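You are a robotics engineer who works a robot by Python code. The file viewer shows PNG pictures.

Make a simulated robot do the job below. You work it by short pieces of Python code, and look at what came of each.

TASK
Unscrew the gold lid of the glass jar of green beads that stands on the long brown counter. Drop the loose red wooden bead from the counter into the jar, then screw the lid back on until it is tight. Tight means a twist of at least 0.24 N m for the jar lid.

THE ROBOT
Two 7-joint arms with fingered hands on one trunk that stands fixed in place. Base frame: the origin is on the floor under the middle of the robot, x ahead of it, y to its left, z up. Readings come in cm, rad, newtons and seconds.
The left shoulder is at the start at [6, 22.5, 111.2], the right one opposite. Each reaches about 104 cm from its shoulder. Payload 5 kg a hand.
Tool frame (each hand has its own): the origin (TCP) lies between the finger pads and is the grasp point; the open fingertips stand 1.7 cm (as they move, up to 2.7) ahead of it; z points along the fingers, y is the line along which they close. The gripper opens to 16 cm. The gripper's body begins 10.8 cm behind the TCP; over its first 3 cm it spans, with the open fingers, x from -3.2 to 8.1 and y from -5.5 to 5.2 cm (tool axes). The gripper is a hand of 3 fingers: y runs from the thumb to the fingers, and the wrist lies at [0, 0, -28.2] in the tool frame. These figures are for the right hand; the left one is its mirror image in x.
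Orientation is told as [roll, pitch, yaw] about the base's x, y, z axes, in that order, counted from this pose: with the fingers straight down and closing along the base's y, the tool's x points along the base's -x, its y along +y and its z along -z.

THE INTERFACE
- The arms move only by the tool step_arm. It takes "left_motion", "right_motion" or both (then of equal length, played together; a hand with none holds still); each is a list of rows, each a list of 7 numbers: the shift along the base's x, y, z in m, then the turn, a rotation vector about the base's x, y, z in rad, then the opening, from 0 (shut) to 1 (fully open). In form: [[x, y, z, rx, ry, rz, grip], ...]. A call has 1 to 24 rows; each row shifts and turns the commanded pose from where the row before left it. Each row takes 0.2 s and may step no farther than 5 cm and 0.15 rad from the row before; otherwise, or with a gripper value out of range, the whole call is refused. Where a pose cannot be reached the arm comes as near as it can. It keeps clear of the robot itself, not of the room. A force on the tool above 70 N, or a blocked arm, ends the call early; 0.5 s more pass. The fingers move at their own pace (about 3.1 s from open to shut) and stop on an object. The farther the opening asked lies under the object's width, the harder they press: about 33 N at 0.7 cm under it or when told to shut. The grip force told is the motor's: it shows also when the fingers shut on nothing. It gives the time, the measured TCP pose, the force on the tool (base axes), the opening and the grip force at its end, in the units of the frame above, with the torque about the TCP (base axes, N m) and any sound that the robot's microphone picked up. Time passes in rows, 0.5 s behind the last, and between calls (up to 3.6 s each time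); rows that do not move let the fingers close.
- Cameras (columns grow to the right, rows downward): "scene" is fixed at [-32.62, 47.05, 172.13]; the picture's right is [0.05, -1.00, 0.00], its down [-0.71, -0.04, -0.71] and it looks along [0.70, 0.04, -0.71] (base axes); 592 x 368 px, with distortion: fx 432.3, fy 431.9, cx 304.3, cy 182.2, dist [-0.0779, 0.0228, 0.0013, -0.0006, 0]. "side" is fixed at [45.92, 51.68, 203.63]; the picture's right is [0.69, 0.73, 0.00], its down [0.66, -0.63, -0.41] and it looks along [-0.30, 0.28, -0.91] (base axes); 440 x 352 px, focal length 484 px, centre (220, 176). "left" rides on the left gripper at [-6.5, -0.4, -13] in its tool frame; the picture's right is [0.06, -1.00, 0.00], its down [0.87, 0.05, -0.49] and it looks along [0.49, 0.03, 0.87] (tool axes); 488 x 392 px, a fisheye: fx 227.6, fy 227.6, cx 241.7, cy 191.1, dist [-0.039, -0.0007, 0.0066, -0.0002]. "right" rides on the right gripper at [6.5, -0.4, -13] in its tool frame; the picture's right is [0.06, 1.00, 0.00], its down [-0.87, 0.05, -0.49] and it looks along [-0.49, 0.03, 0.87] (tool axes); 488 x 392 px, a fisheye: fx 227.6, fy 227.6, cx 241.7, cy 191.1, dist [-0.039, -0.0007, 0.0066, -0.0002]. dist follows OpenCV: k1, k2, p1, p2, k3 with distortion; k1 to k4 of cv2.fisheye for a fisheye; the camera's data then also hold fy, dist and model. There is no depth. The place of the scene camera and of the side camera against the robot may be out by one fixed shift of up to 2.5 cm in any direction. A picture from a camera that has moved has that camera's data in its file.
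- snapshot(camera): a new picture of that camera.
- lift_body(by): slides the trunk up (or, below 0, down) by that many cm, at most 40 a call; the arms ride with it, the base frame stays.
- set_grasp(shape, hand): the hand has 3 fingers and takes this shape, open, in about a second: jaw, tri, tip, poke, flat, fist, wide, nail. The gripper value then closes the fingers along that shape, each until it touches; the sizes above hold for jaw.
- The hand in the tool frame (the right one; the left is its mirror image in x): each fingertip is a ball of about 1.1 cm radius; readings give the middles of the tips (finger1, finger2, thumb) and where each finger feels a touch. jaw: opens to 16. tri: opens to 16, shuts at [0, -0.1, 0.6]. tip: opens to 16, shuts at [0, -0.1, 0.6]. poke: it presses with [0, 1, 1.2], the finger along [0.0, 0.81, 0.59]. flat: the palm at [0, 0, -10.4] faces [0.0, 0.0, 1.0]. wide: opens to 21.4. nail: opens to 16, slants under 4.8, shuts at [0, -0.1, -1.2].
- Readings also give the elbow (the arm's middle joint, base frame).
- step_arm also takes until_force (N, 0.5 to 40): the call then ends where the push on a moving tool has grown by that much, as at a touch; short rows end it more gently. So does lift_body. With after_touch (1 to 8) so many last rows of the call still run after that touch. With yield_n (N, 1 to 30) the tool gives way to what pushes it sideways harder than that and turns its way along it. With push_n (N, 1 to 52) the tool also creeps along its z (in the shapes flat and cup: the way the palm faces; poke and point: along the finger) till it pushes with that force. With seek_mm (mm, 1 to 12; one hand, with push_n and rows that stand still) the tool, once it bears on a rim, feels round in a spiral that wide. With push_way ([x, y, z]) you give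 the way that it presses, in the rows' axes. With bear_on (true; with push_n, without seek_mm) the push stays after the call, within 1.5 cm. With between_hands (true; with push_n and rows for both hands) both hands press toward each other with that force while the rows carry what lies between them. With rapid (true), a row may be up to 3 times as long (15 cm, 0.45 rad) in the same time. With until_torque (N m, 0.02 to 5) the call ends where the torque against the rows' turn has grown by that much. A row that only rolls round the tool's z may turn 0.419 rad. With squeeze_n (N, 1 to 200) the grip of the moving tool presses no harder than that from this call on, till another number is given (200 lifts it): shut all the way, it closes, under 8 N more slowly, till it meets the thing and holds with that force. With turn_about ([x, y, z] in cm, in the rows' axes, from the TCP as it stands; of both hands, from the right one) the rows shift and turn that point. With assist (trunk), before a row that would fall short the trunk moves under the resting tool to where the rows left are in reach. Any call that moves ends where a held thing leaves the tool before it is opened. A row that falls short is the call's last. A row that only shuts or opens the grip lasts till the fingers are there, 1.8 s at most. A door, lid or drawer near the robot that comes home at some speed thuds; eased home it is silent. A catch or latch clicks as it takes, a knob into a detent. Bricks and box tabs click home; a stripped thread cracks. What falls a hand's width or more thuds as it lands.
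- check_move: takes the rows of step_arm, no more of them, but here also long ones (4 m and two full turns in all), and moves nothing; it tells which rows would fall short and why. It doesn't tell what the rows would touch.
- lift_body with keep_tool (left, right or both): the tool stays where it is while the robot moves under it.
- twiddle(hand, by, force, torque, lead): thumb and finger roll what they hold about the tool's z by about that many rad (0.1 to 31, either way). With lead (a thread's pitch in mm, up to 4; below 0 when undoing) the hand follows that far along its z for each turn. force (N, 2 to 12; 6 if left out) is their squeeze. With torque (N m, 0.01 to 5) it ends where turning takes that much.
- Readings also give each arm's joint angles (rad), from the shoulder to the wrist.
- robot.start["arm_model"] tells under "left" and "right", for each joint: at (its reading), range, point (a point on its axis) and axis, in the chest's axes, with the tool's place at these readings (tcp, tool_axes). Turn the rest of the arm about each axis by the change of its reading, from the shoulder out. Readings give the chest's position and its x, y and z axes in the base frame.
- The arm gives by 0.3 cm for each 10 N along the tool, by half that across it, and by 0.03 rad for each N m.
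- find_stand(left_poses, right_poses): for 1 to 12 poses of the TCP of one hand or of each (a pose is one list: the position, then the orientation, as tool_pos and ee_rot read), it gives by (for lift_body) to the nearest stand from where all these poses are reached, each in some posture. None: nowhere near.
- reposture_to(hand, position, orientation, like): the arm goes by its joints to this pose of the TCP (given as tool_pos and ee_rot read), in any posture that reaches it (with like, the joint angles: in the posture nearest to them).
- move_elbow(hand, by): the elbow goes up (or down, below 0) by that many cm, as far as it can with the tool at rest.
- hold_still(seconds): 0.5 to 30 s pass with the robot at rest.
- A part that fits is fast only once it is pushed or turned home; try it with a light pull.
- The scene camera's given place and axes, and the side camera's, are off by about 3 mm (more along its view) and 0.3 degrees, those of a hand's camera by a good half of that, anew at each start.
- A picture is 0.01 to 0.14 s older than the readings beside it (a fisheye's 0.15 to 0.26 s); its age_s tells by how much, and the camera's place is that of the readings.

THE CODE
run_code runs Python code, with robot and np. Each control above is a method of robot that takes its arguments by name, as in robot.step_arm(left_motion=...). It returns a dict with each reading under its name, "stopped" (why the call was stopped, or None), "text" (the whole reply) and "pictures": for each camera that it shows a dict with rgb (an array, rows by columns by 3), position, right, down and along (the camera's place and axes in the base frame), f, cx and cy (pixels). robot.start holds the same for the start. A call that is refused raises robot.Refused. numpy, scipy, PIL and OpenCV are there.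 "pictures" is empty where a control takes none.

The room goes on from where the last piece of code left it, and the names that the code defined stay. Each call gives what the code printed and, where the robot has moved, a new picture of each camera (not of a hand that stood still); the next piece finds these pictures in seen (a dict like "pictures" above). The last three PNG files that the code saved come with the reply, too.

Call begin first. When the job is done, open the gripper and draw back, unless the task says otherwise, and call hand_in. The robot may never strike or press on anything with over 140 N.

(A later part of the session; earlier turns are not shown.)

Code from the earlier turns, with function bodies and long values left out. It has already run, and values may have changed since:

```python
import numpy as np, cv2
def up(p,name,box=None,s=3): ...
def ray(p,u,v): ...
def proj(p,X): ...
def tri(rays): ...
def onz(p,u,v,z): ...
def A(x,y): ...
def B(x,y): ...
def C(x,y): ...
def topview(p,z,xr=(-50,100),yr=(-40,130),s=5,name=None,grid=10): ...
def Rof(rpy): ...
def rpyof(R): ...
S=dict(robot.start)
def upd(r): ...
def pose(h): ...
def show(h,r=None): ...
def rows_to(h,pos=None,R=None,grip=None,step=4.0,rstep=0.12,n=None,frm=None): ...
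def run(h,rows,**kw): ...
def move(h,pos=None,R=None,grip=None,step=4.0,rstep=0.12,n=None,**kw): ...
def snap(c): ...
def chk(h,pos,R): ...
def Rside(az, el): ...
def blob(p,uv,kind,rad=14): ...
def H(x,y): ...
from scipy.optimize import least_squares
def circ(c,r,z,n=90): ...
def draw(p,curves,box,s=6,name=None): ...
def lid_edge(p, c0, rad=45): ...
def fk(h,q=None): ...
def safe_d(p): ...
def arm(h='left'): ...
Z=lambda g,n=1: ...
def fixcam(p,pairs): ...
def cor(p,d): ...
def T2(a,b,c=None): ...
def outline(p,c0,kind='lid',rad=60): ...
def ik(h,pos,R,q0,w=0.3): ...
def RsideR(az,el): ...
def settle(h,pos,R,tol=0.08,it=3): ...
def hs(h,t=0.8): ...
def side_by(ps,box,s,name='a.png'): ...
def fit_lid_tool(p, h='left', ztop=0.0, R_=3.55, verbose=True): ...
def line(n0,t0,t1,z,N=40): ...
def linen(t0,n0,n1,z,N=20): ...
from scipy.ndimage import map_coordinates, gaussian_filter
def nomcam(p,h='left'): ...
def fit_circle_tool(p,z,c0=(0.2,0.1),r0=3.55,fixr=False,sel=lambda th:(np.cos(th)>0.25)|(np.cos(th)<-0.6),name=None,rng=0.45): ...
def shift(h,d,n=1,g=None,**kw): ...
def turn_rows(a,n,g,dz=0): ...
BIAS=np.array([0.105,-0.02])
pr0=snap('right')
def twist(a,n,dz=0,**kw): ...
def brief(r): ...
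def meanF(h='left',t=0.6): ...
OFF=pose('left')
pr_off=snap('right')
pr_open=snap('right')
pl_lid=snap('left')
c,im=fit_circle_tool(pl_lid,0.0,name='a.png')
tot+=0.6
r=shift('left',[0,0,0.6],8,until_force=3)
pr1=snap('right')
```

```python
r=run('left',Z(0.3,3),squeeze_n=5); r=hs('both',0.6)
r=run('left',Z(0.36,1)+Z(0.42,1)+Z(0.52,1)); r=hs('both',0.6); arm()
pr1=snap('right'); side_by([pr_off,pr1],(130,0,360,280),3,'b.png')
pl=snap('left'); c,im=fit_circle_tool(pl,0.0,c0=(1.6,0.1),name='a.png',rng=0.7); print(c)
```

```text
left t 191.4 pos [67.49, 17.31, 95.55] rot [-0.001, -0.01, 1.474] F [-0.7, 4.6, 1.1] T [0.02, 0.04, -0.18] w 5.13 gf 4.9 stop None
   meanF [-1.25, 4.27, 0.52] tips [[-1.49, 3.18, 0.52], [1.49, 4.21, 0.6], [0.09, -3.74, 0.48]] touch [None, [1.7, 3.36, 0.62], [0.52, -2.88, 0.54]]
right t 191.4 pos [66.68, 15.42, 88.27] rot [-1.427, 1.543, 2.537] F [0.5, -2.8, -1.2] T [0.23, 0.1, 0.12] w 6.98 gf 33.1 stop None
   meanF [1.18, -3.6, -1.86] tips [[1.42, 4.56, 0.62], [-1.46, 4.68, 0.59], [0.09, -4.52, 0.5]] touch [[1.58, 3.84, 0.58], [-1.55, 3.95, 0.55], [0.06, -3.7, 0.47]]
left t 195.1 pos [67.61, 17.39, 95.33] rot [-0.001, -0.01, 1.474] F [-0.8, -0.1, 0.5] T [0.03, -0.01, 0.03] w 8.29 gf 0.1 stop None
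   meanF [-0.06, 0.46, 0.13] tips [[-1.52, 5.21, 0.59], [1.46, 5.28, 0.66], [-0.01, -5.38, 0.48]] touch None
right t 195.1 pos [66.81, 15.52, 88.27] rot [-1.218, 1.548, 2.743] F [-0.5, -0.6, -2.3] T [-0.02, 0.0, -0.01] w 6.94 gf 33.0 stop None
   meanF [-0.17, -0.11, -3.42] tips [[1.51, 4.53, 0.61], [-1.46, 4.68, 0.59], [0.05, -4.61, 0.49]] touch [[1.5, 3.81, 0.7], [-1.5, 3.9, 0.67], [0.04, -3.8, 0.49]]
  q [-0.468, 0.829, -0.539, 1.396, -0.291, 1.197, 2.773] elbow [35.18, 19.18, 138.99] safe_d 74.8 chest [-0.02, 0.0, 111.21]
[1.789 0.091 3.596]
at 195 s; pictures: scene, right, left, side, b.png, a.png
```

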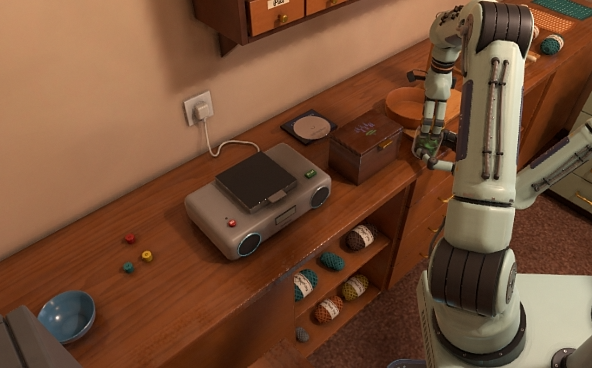

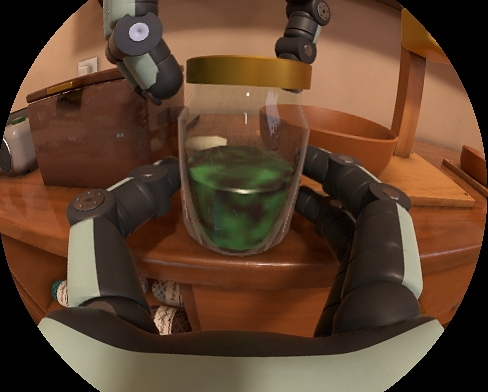

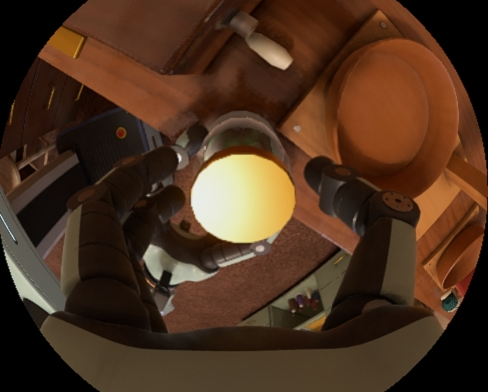

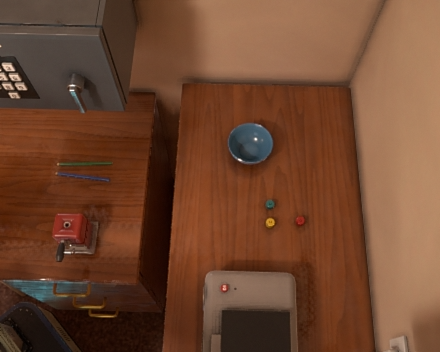

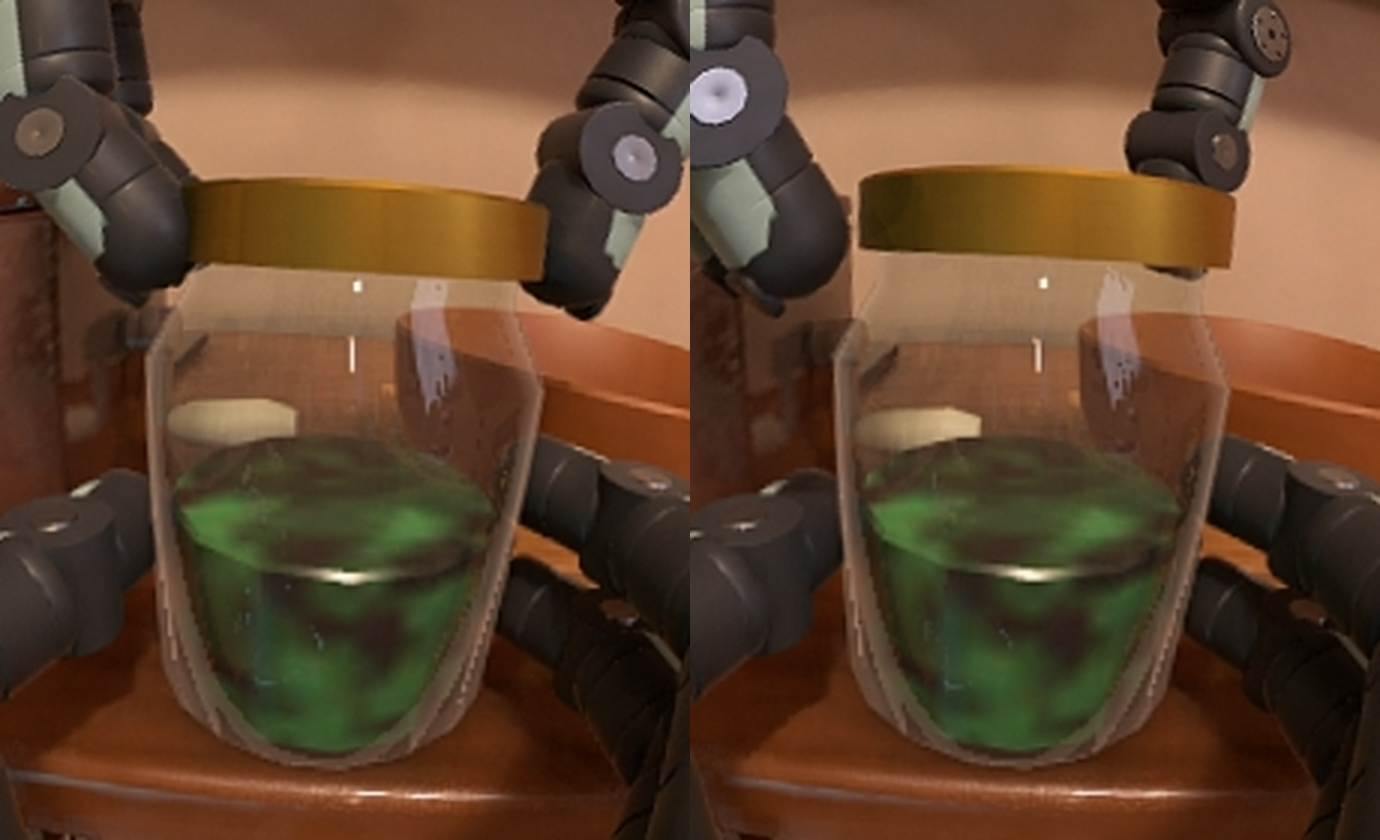

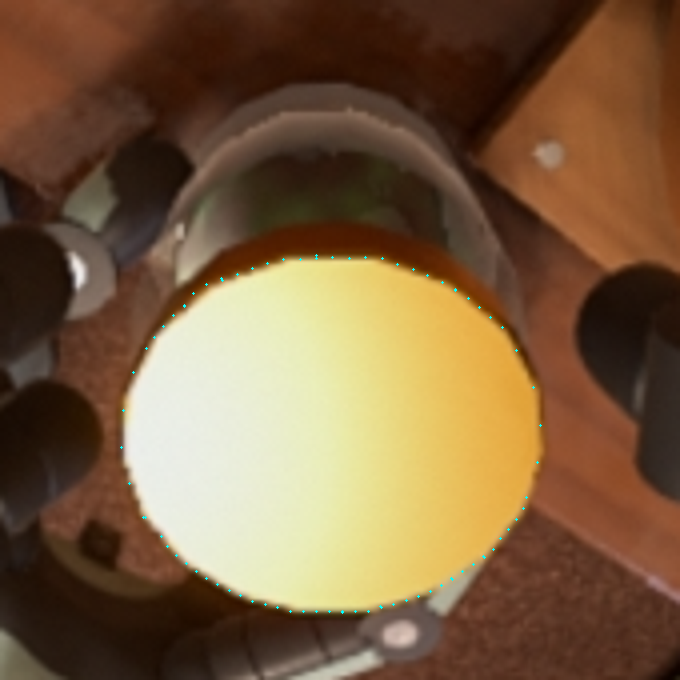

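```python
r=shift('left',[0,0,3],2)
r=shift('right',[-0.1,0.45,0],3)
for i in range(8):
    F=meanF('right'); print(S['right_tool_pos'],F)
    if F[2]>2.5: break
    r=shift('right',[0,0,-0.08])
show('right')
P0,Rt=pose('left'); print(P0,Rt@np.array([1.68,0.11,0])+P0)
r=move('left',[67.45,16.45,98.3],Rof([0,0,1.474]))
r=run('left',turn_rows(-5.4,36,0.52)); show('left'); arm()
r=move('left',[67.45,16.5,97.2],None)
pl=snap('left'); c,im=fit_circle_tool(pl,1.95,c0=(0.1,0.1),name='a.png',rng=0.6); print(c)
pr1=snap('right'); side_by([pr0,pr1],(130,0,360,280),3,'b.png')
```

```text
[66.6, 15.93, 88.17] [-0.02 -0.05 -3.08]
[66.6, 15.92, 88.17] [ 0.09  0.41 -3.31]
[66.6, 16.08, 88.16] [ 0.26  0.06 -2.68]
[66.64, 16.05, 88.05] [0.5  1.16 1.41]
[66.64, 16.07, 88.03] [-0.13 -0.04  2.47]
[66.51, 15.89, 87.95] [-0.46  1.53  4.89]
right t 202.3 pos [66.51, 15.89, 87.95] rot [-1.16, 1.558, 2.802] F [0.2, 1.5, 5.1] T [-0.18, -0.16, 0.0] w 6.91 gf 32.8 stop None
[67.31 17.2  98.42] [67.0381592  15.53857993 98.40309029]
left t 203.0 pos [67.44, 16.43, 98.37] rot [-0.005, -0.001, 1.472] F [-0.5, 0.2, -0.4] T [0.01, -0.01, 0.01] w 8.29 gf 0.1 stop None
left t 211.1 pos [67.77, 16.46, 98.32] rot [0.0, 0.003, 2.36] F [0.5, -0.1, 0.8] T [-0.03, 0.02, -0.01] w 8.29 gf 0.1 stop None
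  q [0.059, 0.78, 0.396, 1.353, -1.077, 1.45, -2.241] elbow [36.97, 31.75, 135.58] safe_d 67.5 chest [-0.02, -0.03, 111.08]
left t 211.7 pos [67.36, 16.39, 97.21] rot [-0.002, 0.005, 2.363] F [0.4, 0.4, 0.2] T [-0.01, 0.0, -0.03] w 8.29 gf 0.1 stop None
[-0.524  0.151  3.408]
at 212 s; pictures: scene, right, left, side, a.png, b.png
```

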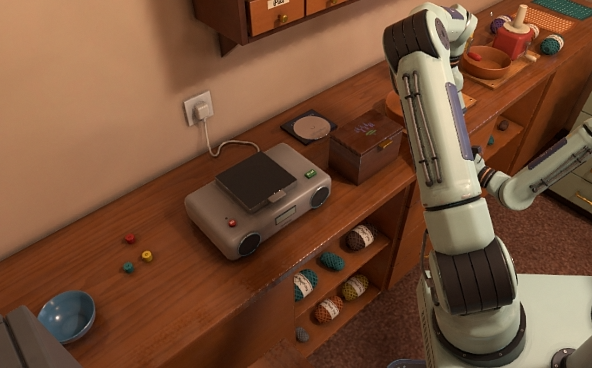

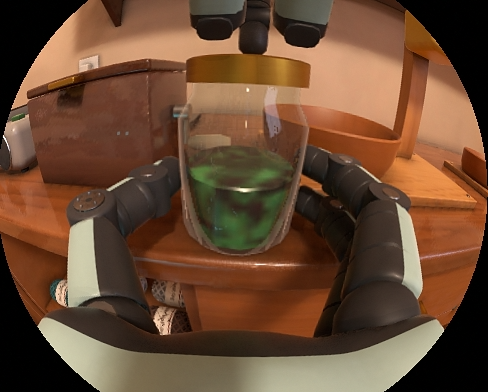

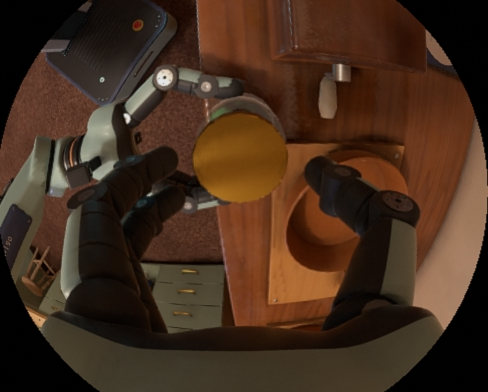

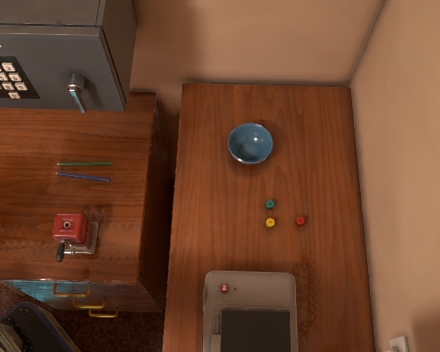

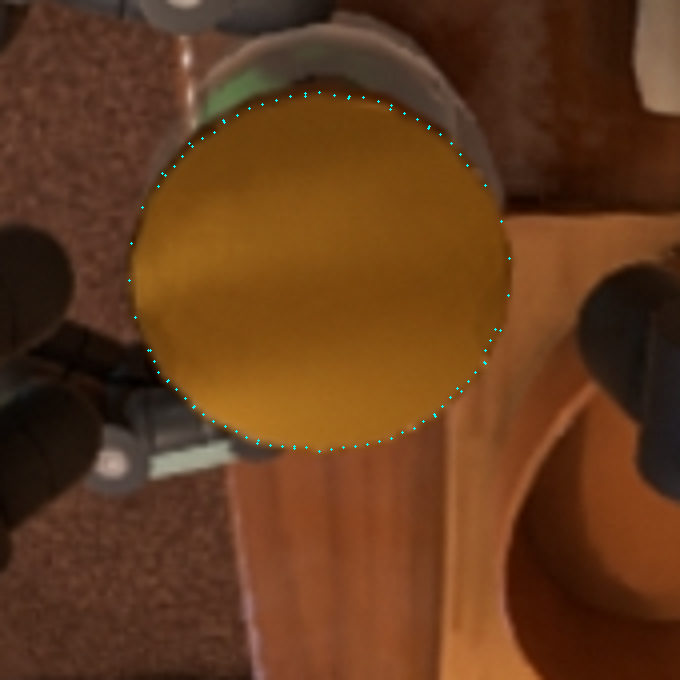

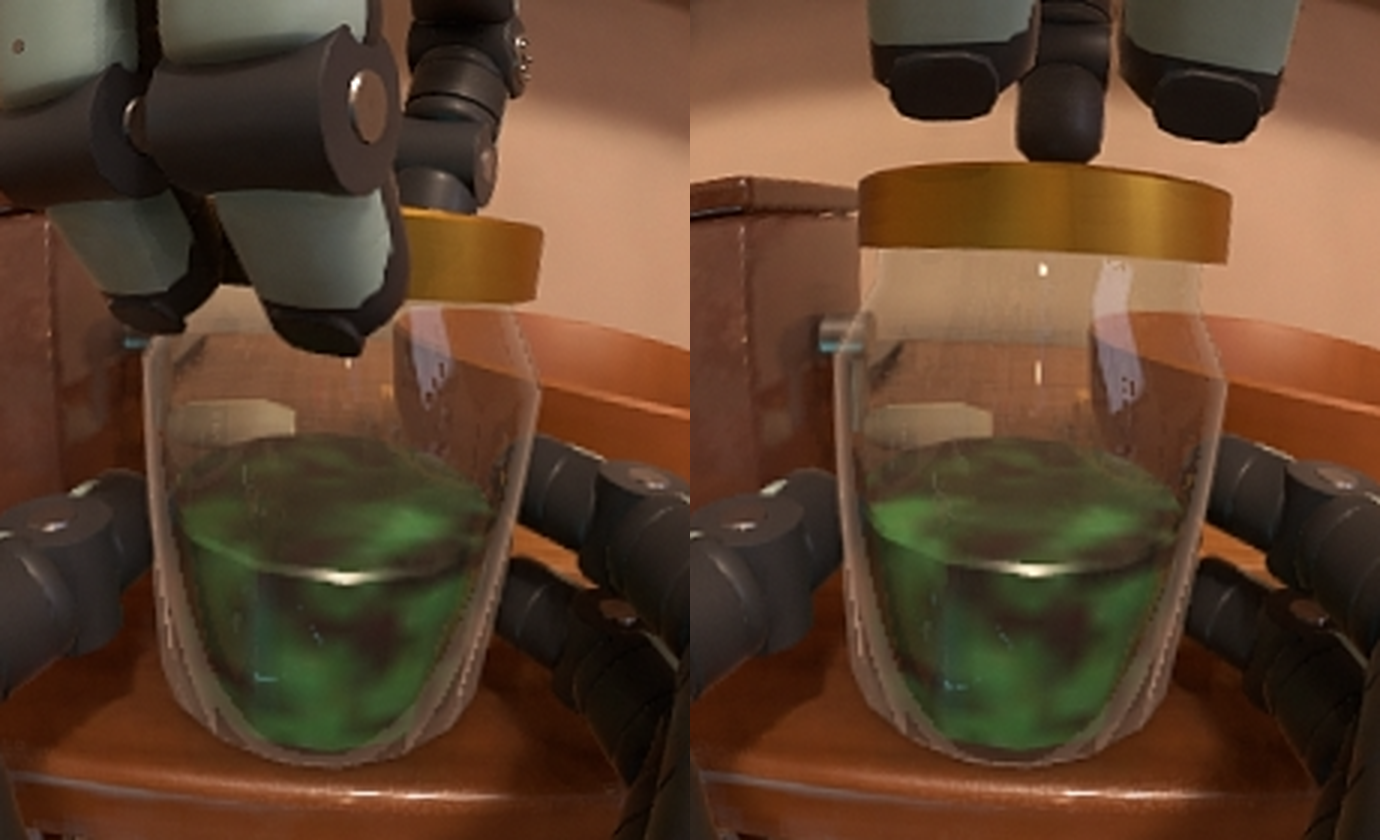

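```python
r=run('left',Z(0.55,1))
P0,Rt=pose('left')
r=shift('left',Rt@np.array([-0.35,0,0]))
r=shift('left',[0,0,-1.9],4,until_force=3); show('left')
pl=snap('left'); c,im=fit_circle_tool(pl,0.0,c0=(0.0,0.1),name='a.png',rng=0.6); print(c)
pr1=snap('right'); side_by([pr0,pr1],(130,0,360,280),3,'b.png')
```

```text
left t 214.0 pos [66.96, 16.71, 95.33] rot [-0.002, 0.005, 2.365] F [0.2, 0.2, -0.5] T [0.0, 0.01, -0.02] w 8.61 gf 0.0 stop None
[0.221 0.041 3.495]
at 214 s; pictures: scene, left, side, a.png, b.png
```

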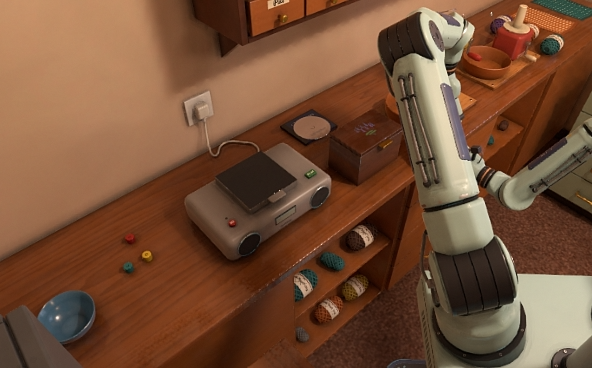

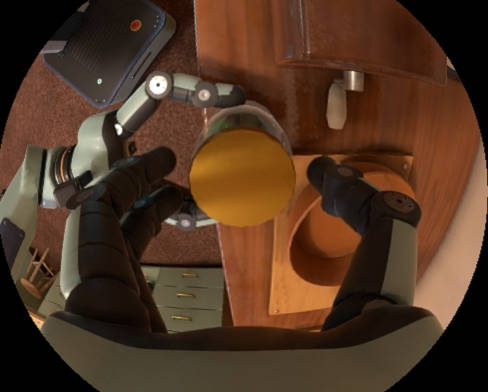

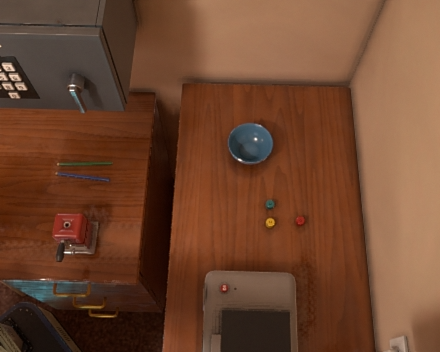

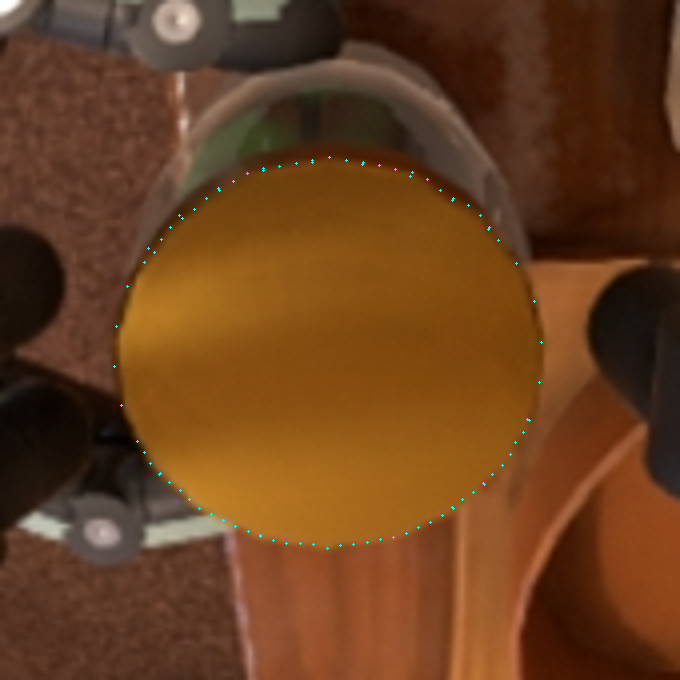

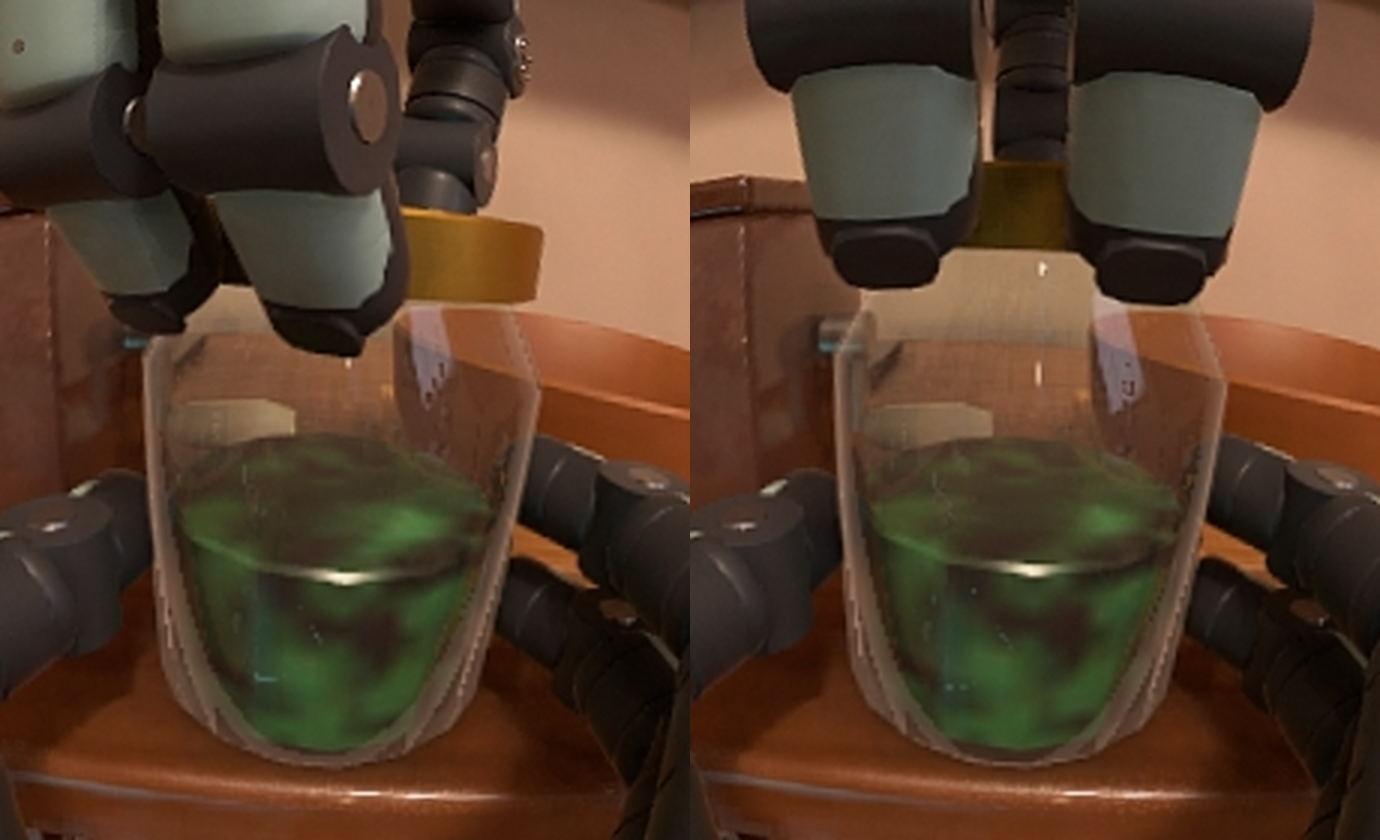

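```python
P0,Rt=pose('left')
r=shift('left',Rt@np.array([0.19,-0.08,0]))
r=run('left',Z(0.3,4),squeeze_n=9); r=hs('both',0.6)
pl=snap('left'); c,im=fit_circle_tool(pl,0.15,c0=(0.1,0.1)); print(c)
CL=np.r_[c[:2]-BIAS,0]
F=meanF()
for i in range(4):
    dz=0.03+np.clip(F[2]+0.3,-3,3)*0.015
    r=twist(0.4,4,dz=dz); tot+=0.4; brief(r); F=meanF()
    pl=snap('left'); c,im=fit_circle_tool(pl,0.15,c0=c[:2]); print('   tot',round(tot,2),'dz %.3f'%dz,F,S['right_mean force'],c)
    if r['stopped'] or np.linalg.norm(F)>5 or abs(c[0]-BIAS[0])>0.45: break
pr1=snap('right'); side_by([pr_off,pr1],(130,0,360,280),3,'b.png')
```

```text
left t 216.9 pos [67.04, 16.65, 95.36] rot [-0.002, 0.005, 2.365] F [1.6, 1.5, 0.0] T [0.01, -0.03, 0.03] w 6.23 gf 9.4 stop None
   meanF [1.34, 1.04, 0.03] tips [[-1.47, 4.03, 0.6], [1.48, 4.26, 0.71], [-0.02, -4.38, 0.44]] touch [[-1.18, 3.2, 0.46], [1.2, 3.49, 0.43], [0.08, -3.35, 0.44]]
right t 216.9 pos [66.46, 15.92, 88.0] rot [-1.211, 1.559, 2.749] F [-1.3, 0.0, 5.8] T [-0.15, -0.17, -0.01] w 6.91 gf 32.8 stop None
   meanF [-0.86, -0.78, 5.11] tips [[1.51, 4.53, 0.61], [-1.46, 4.68, 0.59], [0.05, -4.61, 0.49]] touch [[1.49, 3.75, 0.68], [-1.46, 3.91, 0.62], [0.04, -3.79, 0.49]]
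[0.361 0.179 3.624]
yaw 2.752 z 95.31 q7 -1.81 LF [-4.2, 1.7, 0.1] LT [-0.1, 0.06, -0.39] RF [1.0, -0.7, 6.0] RT [0.02, 0.13, 0.27] w 6.08 6.91 None []
   tot 6.25 dz 0.031 [-4.05  2.19  0.02] [0.63, -1.48, 5.47] [0.849 0.028 3.629]
at 219 s; pictures: scene, right, left, side, b.png
```

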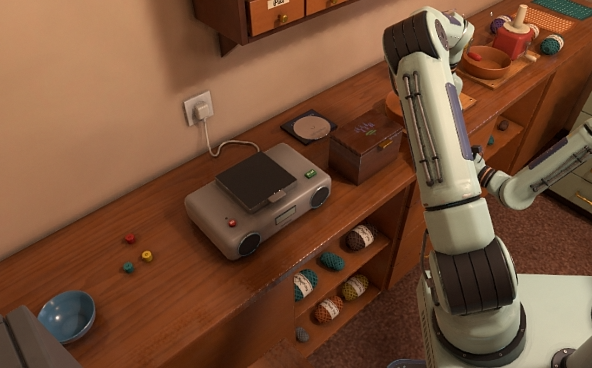

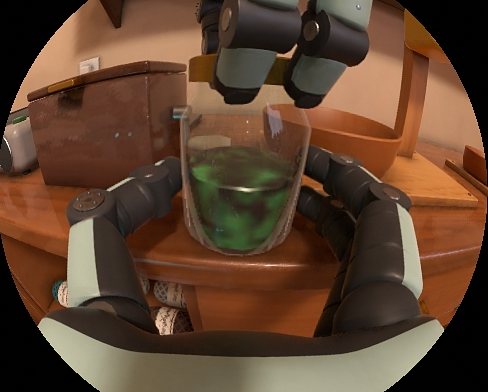

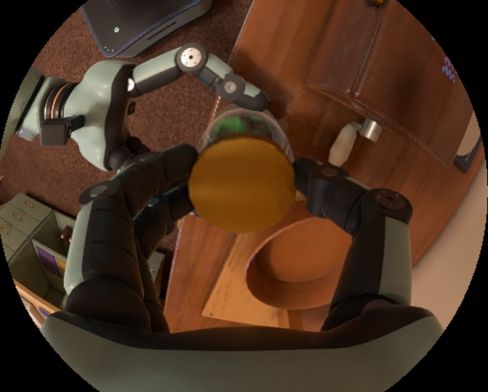

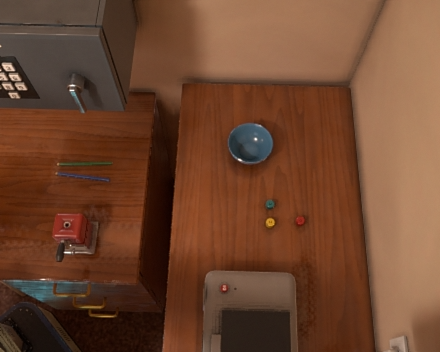

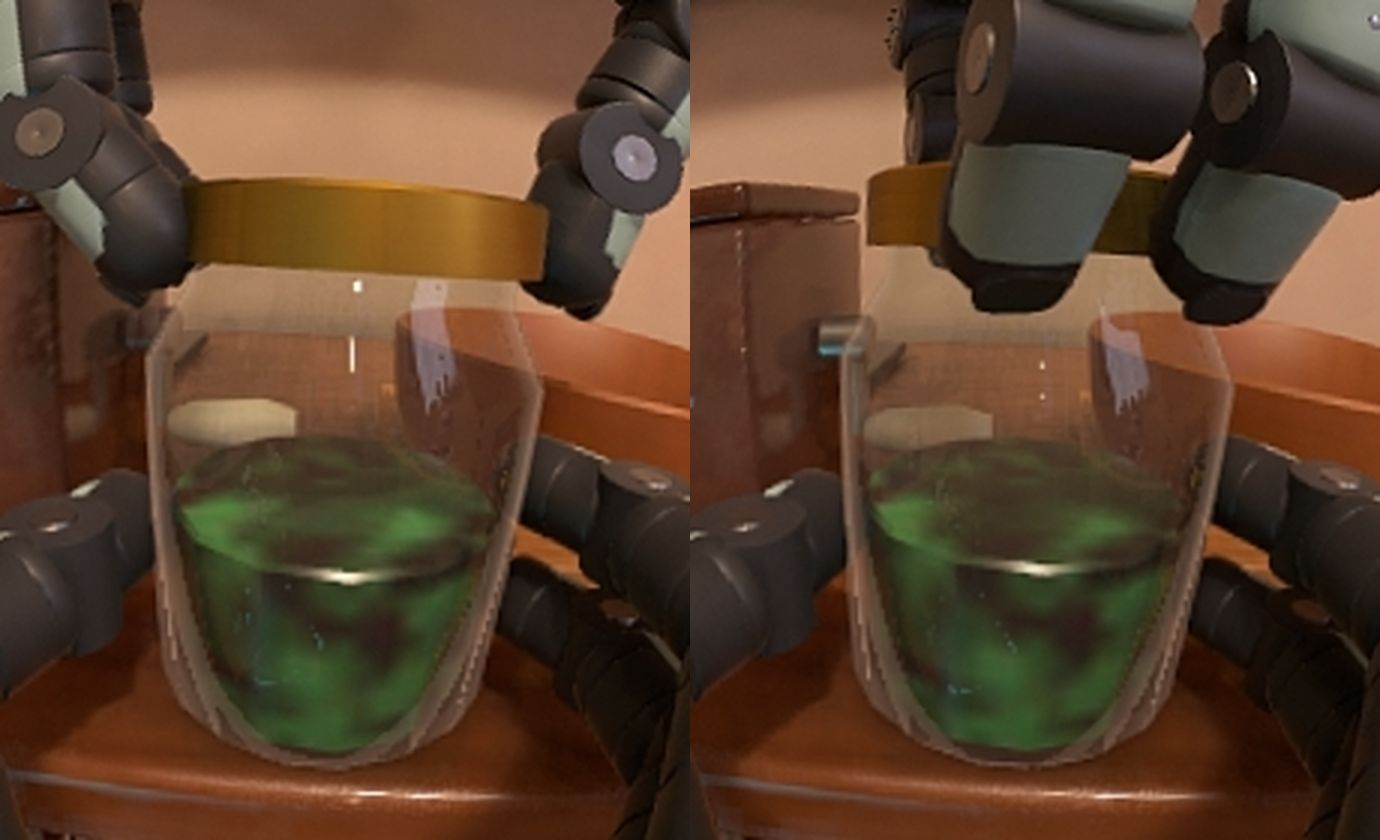

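```python
r=run('left',Z(0.3,2),squeeze_n=4)
r=run('left',Z(0.44,1)+Z(0.54,1)); r=hs('both',0.6)
r=run('left',turn_rows(1.15,10,0.54)); show('left')
pr1=snap('right'); pl=snap('left'); c,im=fit_circle_tool(pl,0.15,c0=(0.3,0.1),name='a.png',rng=0.6); print(c)
side_by([pr_off,pr1],(170,40,330,130),5,'b.png')
```

```text
left t 222.7 pos [67.09, 16.65, 95.22] rot [0.003, 0.002, 2.762] F [-0.3, 0.4, 0.0] T [0.0, -0.03, 0.04] w 8.55 gf 0.0 stop None
   meanF [0.06, -0.22, 0.18] tips [[-1.48, 5.38, 0.69], [1.47, 5.4, 0.56], [-0.05, -5.5, 0.4]] touch None
right t 222.7 pos [66.49, 15.98, 87.93] rot [-1.026, 1.559, 2.934] F [0.2, 0.8, 4.5] T [-0.26, -0.2, -0.02] w 6.97 gf 32.7 stop None
   meanF [-0.2, -0.33, 4.54] tips [[1.52, 4.55, 0.62], [-1.5, 4.84, 0.6], [-0.07, -4.52, 0.36]] touch [[1.54, 3.87, 0.77], [-1.51, 4.03, 0.62], [-0.04, -3.68, 0.4]]
left t 225.2 pos [67.16, 16.49, 95.37] rot [0.002, 0.002, -2.368] F [0.4, 0.8, -0.4] T [0.03, 0.0, -0.05] w 8.55 gf 0.0 stop None
[0.164 0.24  3.603]
at 225 s; pictures: scene, right, left, side, a.png, b.png
```

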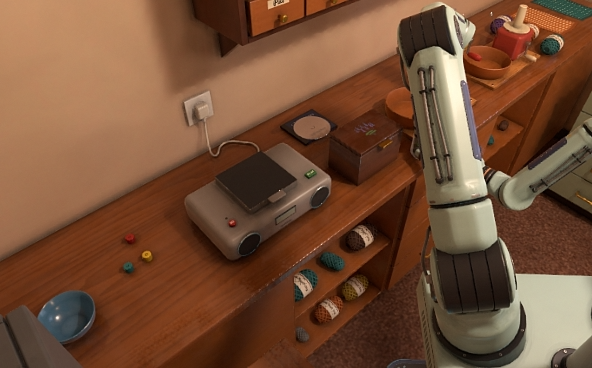

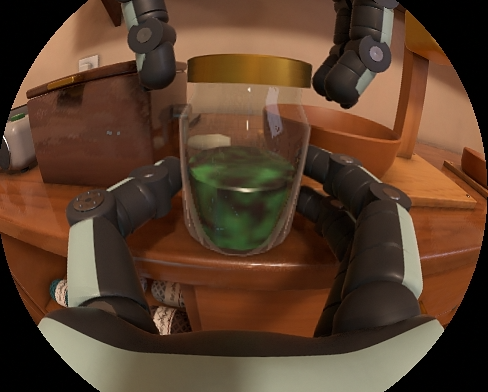

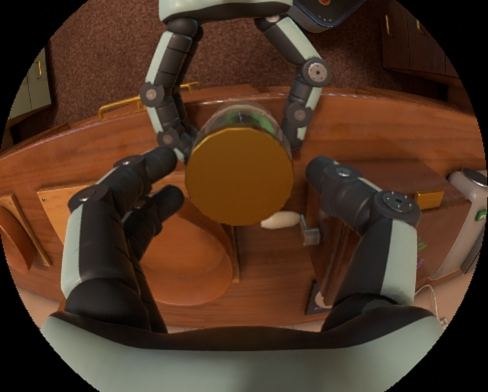

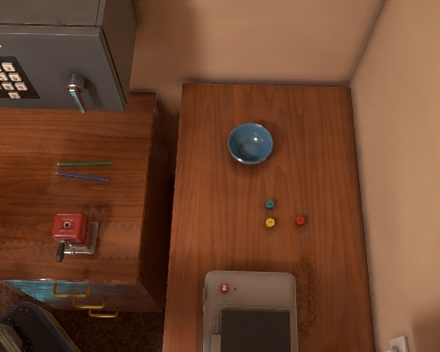

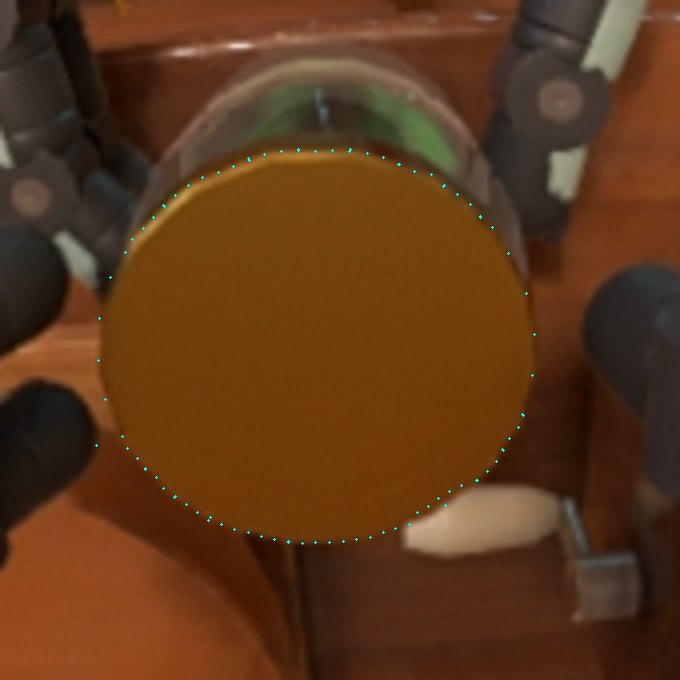

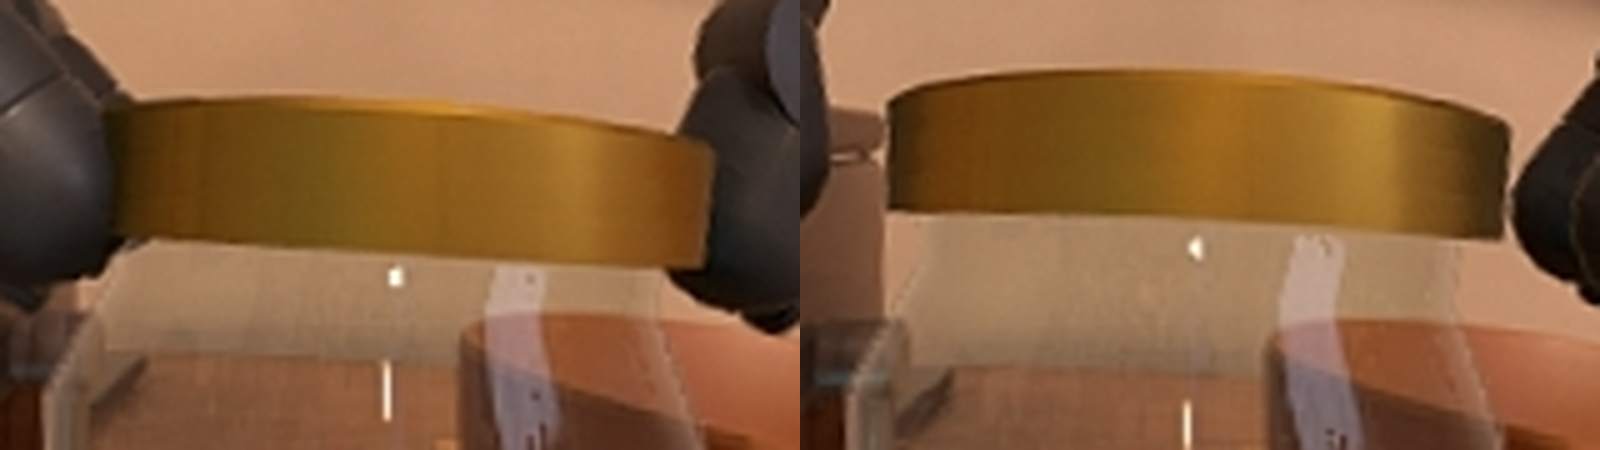

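```python
P0,Rt=pose('left')
r=shift('left',Rt@np.array([0.04,0.08,0]))
r=run('left',Z(0.3,4),squeeze_n=10); r=hs('both',0.6)
pl=snap('left'); c,im=fit_circle_tool(pl,0.15,c0=(0.1,0.1)); print(c)
pq=[snap('right')]
for i in range(8):
    r=shift('left',[0,0,0.07]); F=meanF(); print(S['left_tool_pos'],F,S['right_mean force'],S['left_torque'])
    if F[2]<-5.5: break
pq.append(snap('right')); side_by(pq,(170,30,330,130),5,'b.png')
```

```text
left t 228.2 pos [67.13, 16.52, 95.22] rot [0.003, 0.003, -2.373] F [-1.1, 1.4, -1.0] T [0.05, 0.0, -0.03] w 6.14 gf 9.9 stop None
   meanF [-0.29, 0.89, -0.13] tips [[-1.61, 4.07, 0.58], [1.51, 4.08, 0.65], [0.02, -4.29, 0.52]] touch [[-1.22, 3.31, 0.58], [1.15, 3.46, 0.55], [-0.15, -3.41, 0.42]]
right t 228.2 pos [66.5, 15.96, 87.94] rot [-1.183, 1.556, 2.776] F [0.4, -0.5, 5.0] T [-0.19, -0.15, 0.05] w 6.97 gf 33.0 stop None
   meanF [-0.05, -0.73, 5.02] tips [[1.52, 4.55, 0.62], [-1.48, 4.79, 0.64], [-0.07, -4.52, 0.36]] touch [[1.47, 3.89, 0.65], [-1.53, 3.93, 0.55], [0.03, -3.68, 0.5]]
[0.126 0.274 3.636]
[67.13, 16.53, 95.26] [ 0.09  0.17 -1.99] [-0.37, -0.83, 4.96] [-0.01, -0.02, -0.01]
[67.16, 16.53, 95.28] [-0.23  0.24 -3.24] [-0.1, -0.62, 5.55] [0.01, 0.07, -0.05]
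[67.21, 16.61, 95.34] [-0.38 -0.1  -4.9 ] [0.13, -0.15, 5.6] [0.05, 0.03, -0.02]
[67.21, 16.61, 95.34] [ 0.07 -0.29 -5.17] [0.42, -0.07, 5.91] [0.04, 0.06, -0.07]
[67.29, 16.75, 95.42] [-0.53 -0.36 -7.  ] [0.59, 0.22, 6.39] [0.02, 0.07, -0.06]
at 234 s; pictures: scene, right, left, side, b.png
```

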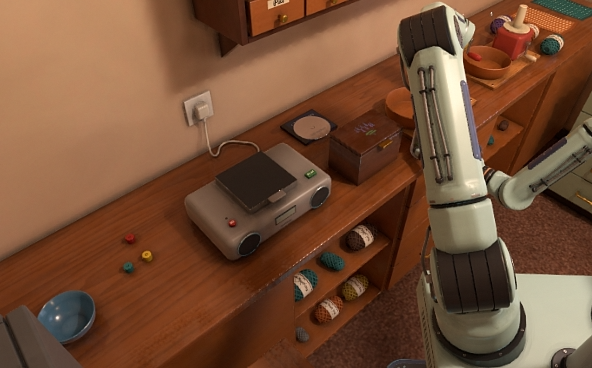

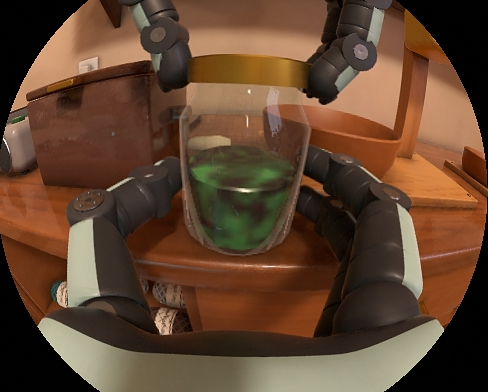

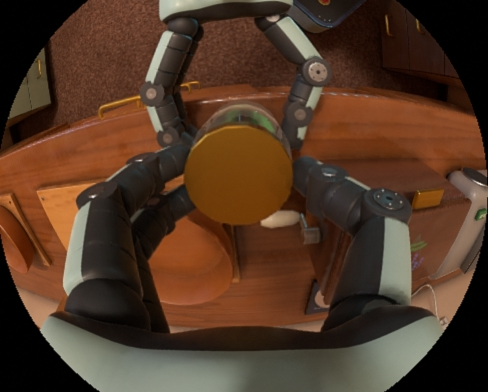

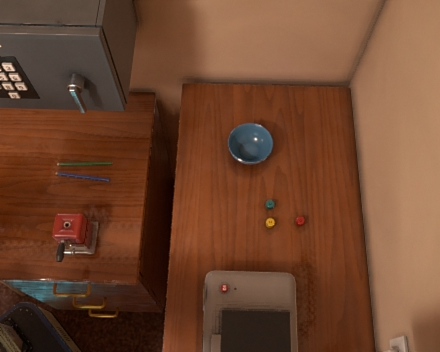

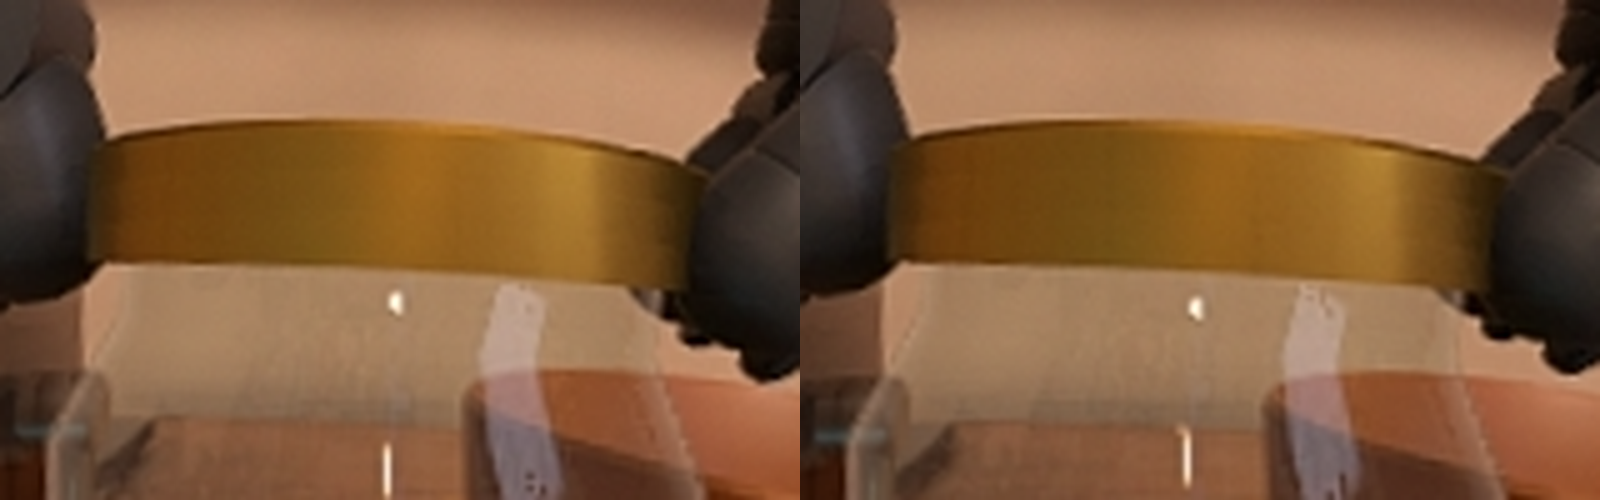

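```python
def zeroF(target=0.0,tol=0.8,it=6):
    for i in range(it):
        F=meanF()
        if abs(F[2]-target)<tol: break
        shift('left',[0,0,np.clip((F[2]-target)*0.035,-0.15,0.15)])
    return F
print(zeroF())
CL=np.array([0.02,0.25,0])
for i in range(6):
    r=twist(-0.05,1); brief(r)
    if abs(S['left_torque'][2])>0.25: break
print(meanF())
pq.append(snap('right')); side_by(pq[-2:],(170,30,330,130),5,'b.png')
pl=snap('left'); c,im=fit_circle_tool(pl,0.15,c0=(0.1,0.1)); print(c)
```

```text
[0.51 1.79 0.52]
yaw -2.413 z 95.36 q7 -0.74 LF [1.7, 1.0, -1.1] LT [0.02, 0.01, 0.17] RF [-0.7, -0.1, 5.5] RT [-0.14, -0.15, -0.09] w 6.05 6.97 None []
yaw -2.459 z 95.38 q7 -0.78 LF [1.8, 1.7, -1.0] LT [0.0, 0.0, 0.33] RF [-0.2, 0.2, 5.9] RT [-0.12, -0.16, -0.27] w 6.01 6.97 None []
[ 1.99  0.72 -0.79]
[-0.037  0.231  3.639]
at 239 s; pictures: scene, right, left, side, b.png
```

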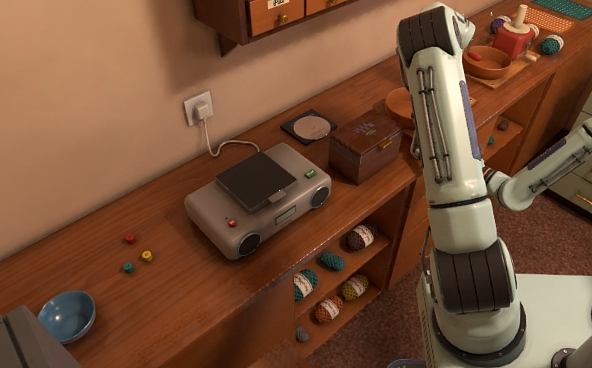

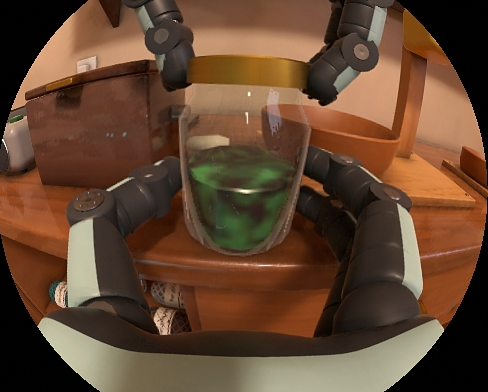

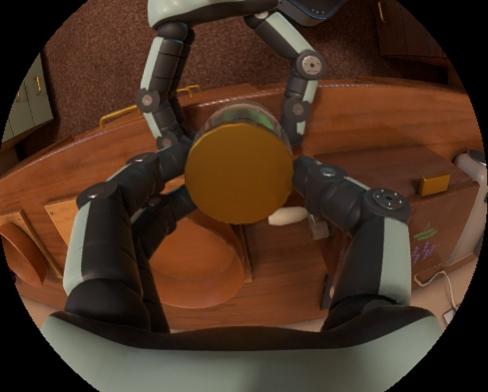

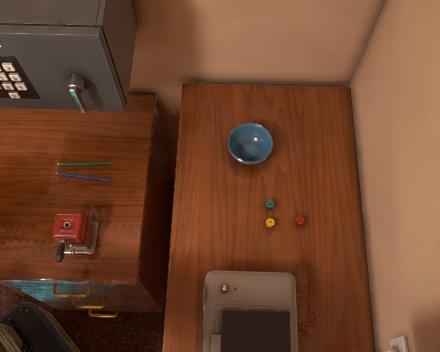

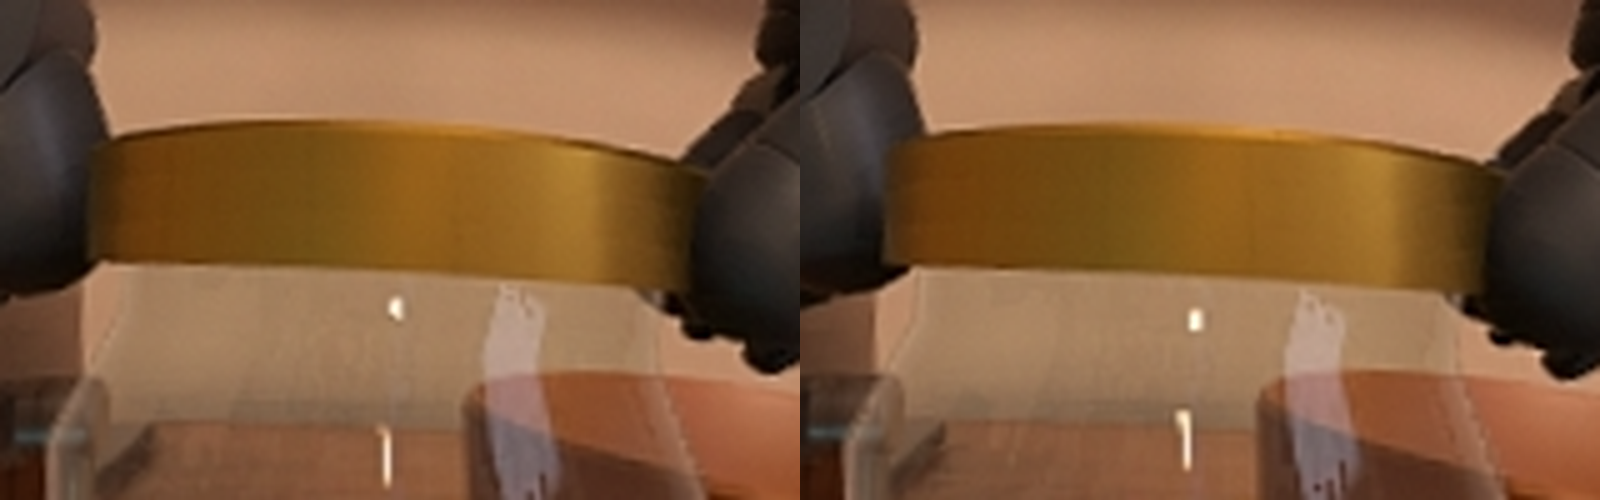

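```python
r=twist(0.08,2); brief(r)
r=run('left',Z(0.3,2),squeeze_n=4)
r=run('left',Z(0.44,1)+Z(0.54,1)); r=hs('both',0.6)
pfree=snap('right')
def lid_edges(p,u0,u1,v0=40,v1=110):
    im=p['rgb'].astype(float); f=im[...,2]/(im[...,0]+5)
    f=gaussian_filter(f,(0.4,0.8)); top=[];bot=[]
    for u in range(u0,u1,2):
        col=f[v0:v1,u]; m=np.where(col<0.3)[0]
        if len(m)<12: continue
        a,b=m[0],m[-1]
        def sub(i,sgn):
            lo=np.median(col[a+4:b-3]); hi=col[i+sgn*4]; th=(lo+hi)/2
            ks=np.linspace(i-sgn*3,i+sgn*4,71); vs=np.interp(ks,np.arange(len(col)),col); return ks[np.argmax(vs>th)]+v0
        top.append((u,sub(a,-1))); bot.append((u,sub(b,1)))
    return np.array(top),np.array(bot)
def fit_lid_side(p,u0,u1,R_=3.55,xy=None):
    top,bot=lid_edges(p,u0,u1)
    q=nomcam(p,'right')  # tool frame: x up, y right, z ahead
    def model(x):
        hgt,y,z,ty,tz,h=x
        ax=np.array([1,ty,tz]);ax/=np.linalg.norm(ax); e1=np.cross(ax,[0,0,1.]);e1/=np.linalg.norm(e1);e2=np.cross(e1,ax)
        th=np.linspace(-1.3,1.3,60); ring=R_*(np.outer(np.sin(th),-e1)-np.outer(np.cos(th),e2))
        c=np.array([hgt,y,z]); return proj(q,c+ring),proj(q,c-h*ax+ring)
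    def res(x):
        T,B_=model(x); o=np.argsort(T[:,0]); o2=np.argsort(B_[:,0])
        return np.r_[np.interp(top[:,0],T[o,0],T[o,1])-top[:,1],np.interp(bot[:,0],B_[o2,0],B_[o2,1])-bot[:,1],(x[1]-0.1)*20,(x[2]-0.6)*20]
    s=least_squares(res,[7,0.1,0.6,0,0,1.4],loss='soft_l1',f_scale=0.3)
    return s.x.round(3),np.abs(s.fun).mean().round(2)
print('off',fit_lid_side(pr_off,198,306))
print('free1',fit_lid_side(pr1,194,306))
print('free',fit_lid_side(pfree,194,306))
for p in pq: print(fit_lid_side(p,196,302))
side_by([pr_off,pfree],(160,30,330,270),4,'b.png')
print(pose('right')[1].round(3))
```

```text
yaw -2.395 z 95.35 q7 -0.72 LF [0.3, 2.2, 0.9] LT [-0.01, -0.03, -0.33] RF [-0.4, -2.2, 4.9] RT [-0.12, -0.14, 0.29] w 6.01 6.91 None []
left t 242.6 pos [67.35, 16.62, 95.37] rot [0.0, 0.003, -2.39] F [-0.3, -0.3, 0.7] T [-0.04, 0.01, -0.03] w 8.58 gf 0.1 stop None
   meanF [-0.02, 0.18, 0.13] tips [[-1.51, 5.38, 0.75], [1.5, 5.29, 0.59], [-0.03, -5.46, 0.47]] touch None
right t 242.6 pos [66.68, 16.1, 88.04] rot [-1.069, 1.557, 2.892] F [0.9, 1.1, 4.1] T [-0.23, -0.16, 0.03] w 6.91 gf 32.8 stop None
   meanF [0.85, 0.79, 4.43] tips [[1.52, 4.55, 0.62], [-1.53, 4.74, 0.62], [-0.03, -4.49, 0.5]] touch [[1.5, 3.88, 0.63], [-1.47, 3.99, 0.67], [0.03, -3.7, 0.56]]
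Traceback (most recent call last):
  File "code49", line 31, in <module>
    print('off',fit_lid_side(pr_off,198,306))
                ~~~~~~~~~~~~^^^^^^^^^^^^^^^^
  File "code49", line 19, in fit_lid_side
    top,bot=lid_edges(p,u0,u1)
            ~~~~~~~~~^^^^^^^^^
  File "code49", line 16, in lid_edges
    top.append((u,sub(a,-1))); bot.append((u,sub(b,1)))
                                             ~~~^^^^^
  File "code49", line 14, in sub
    lo=np.median(col[a+4:b-3]); hi=col[i+sgn*4]; th=(lo+hi)/2
                                   ~~~^^^^^^^^^
IndexError: index 73 is out of bounds for axis 0 with size 70
at 243 s; pictures: scene, right, left, side
```

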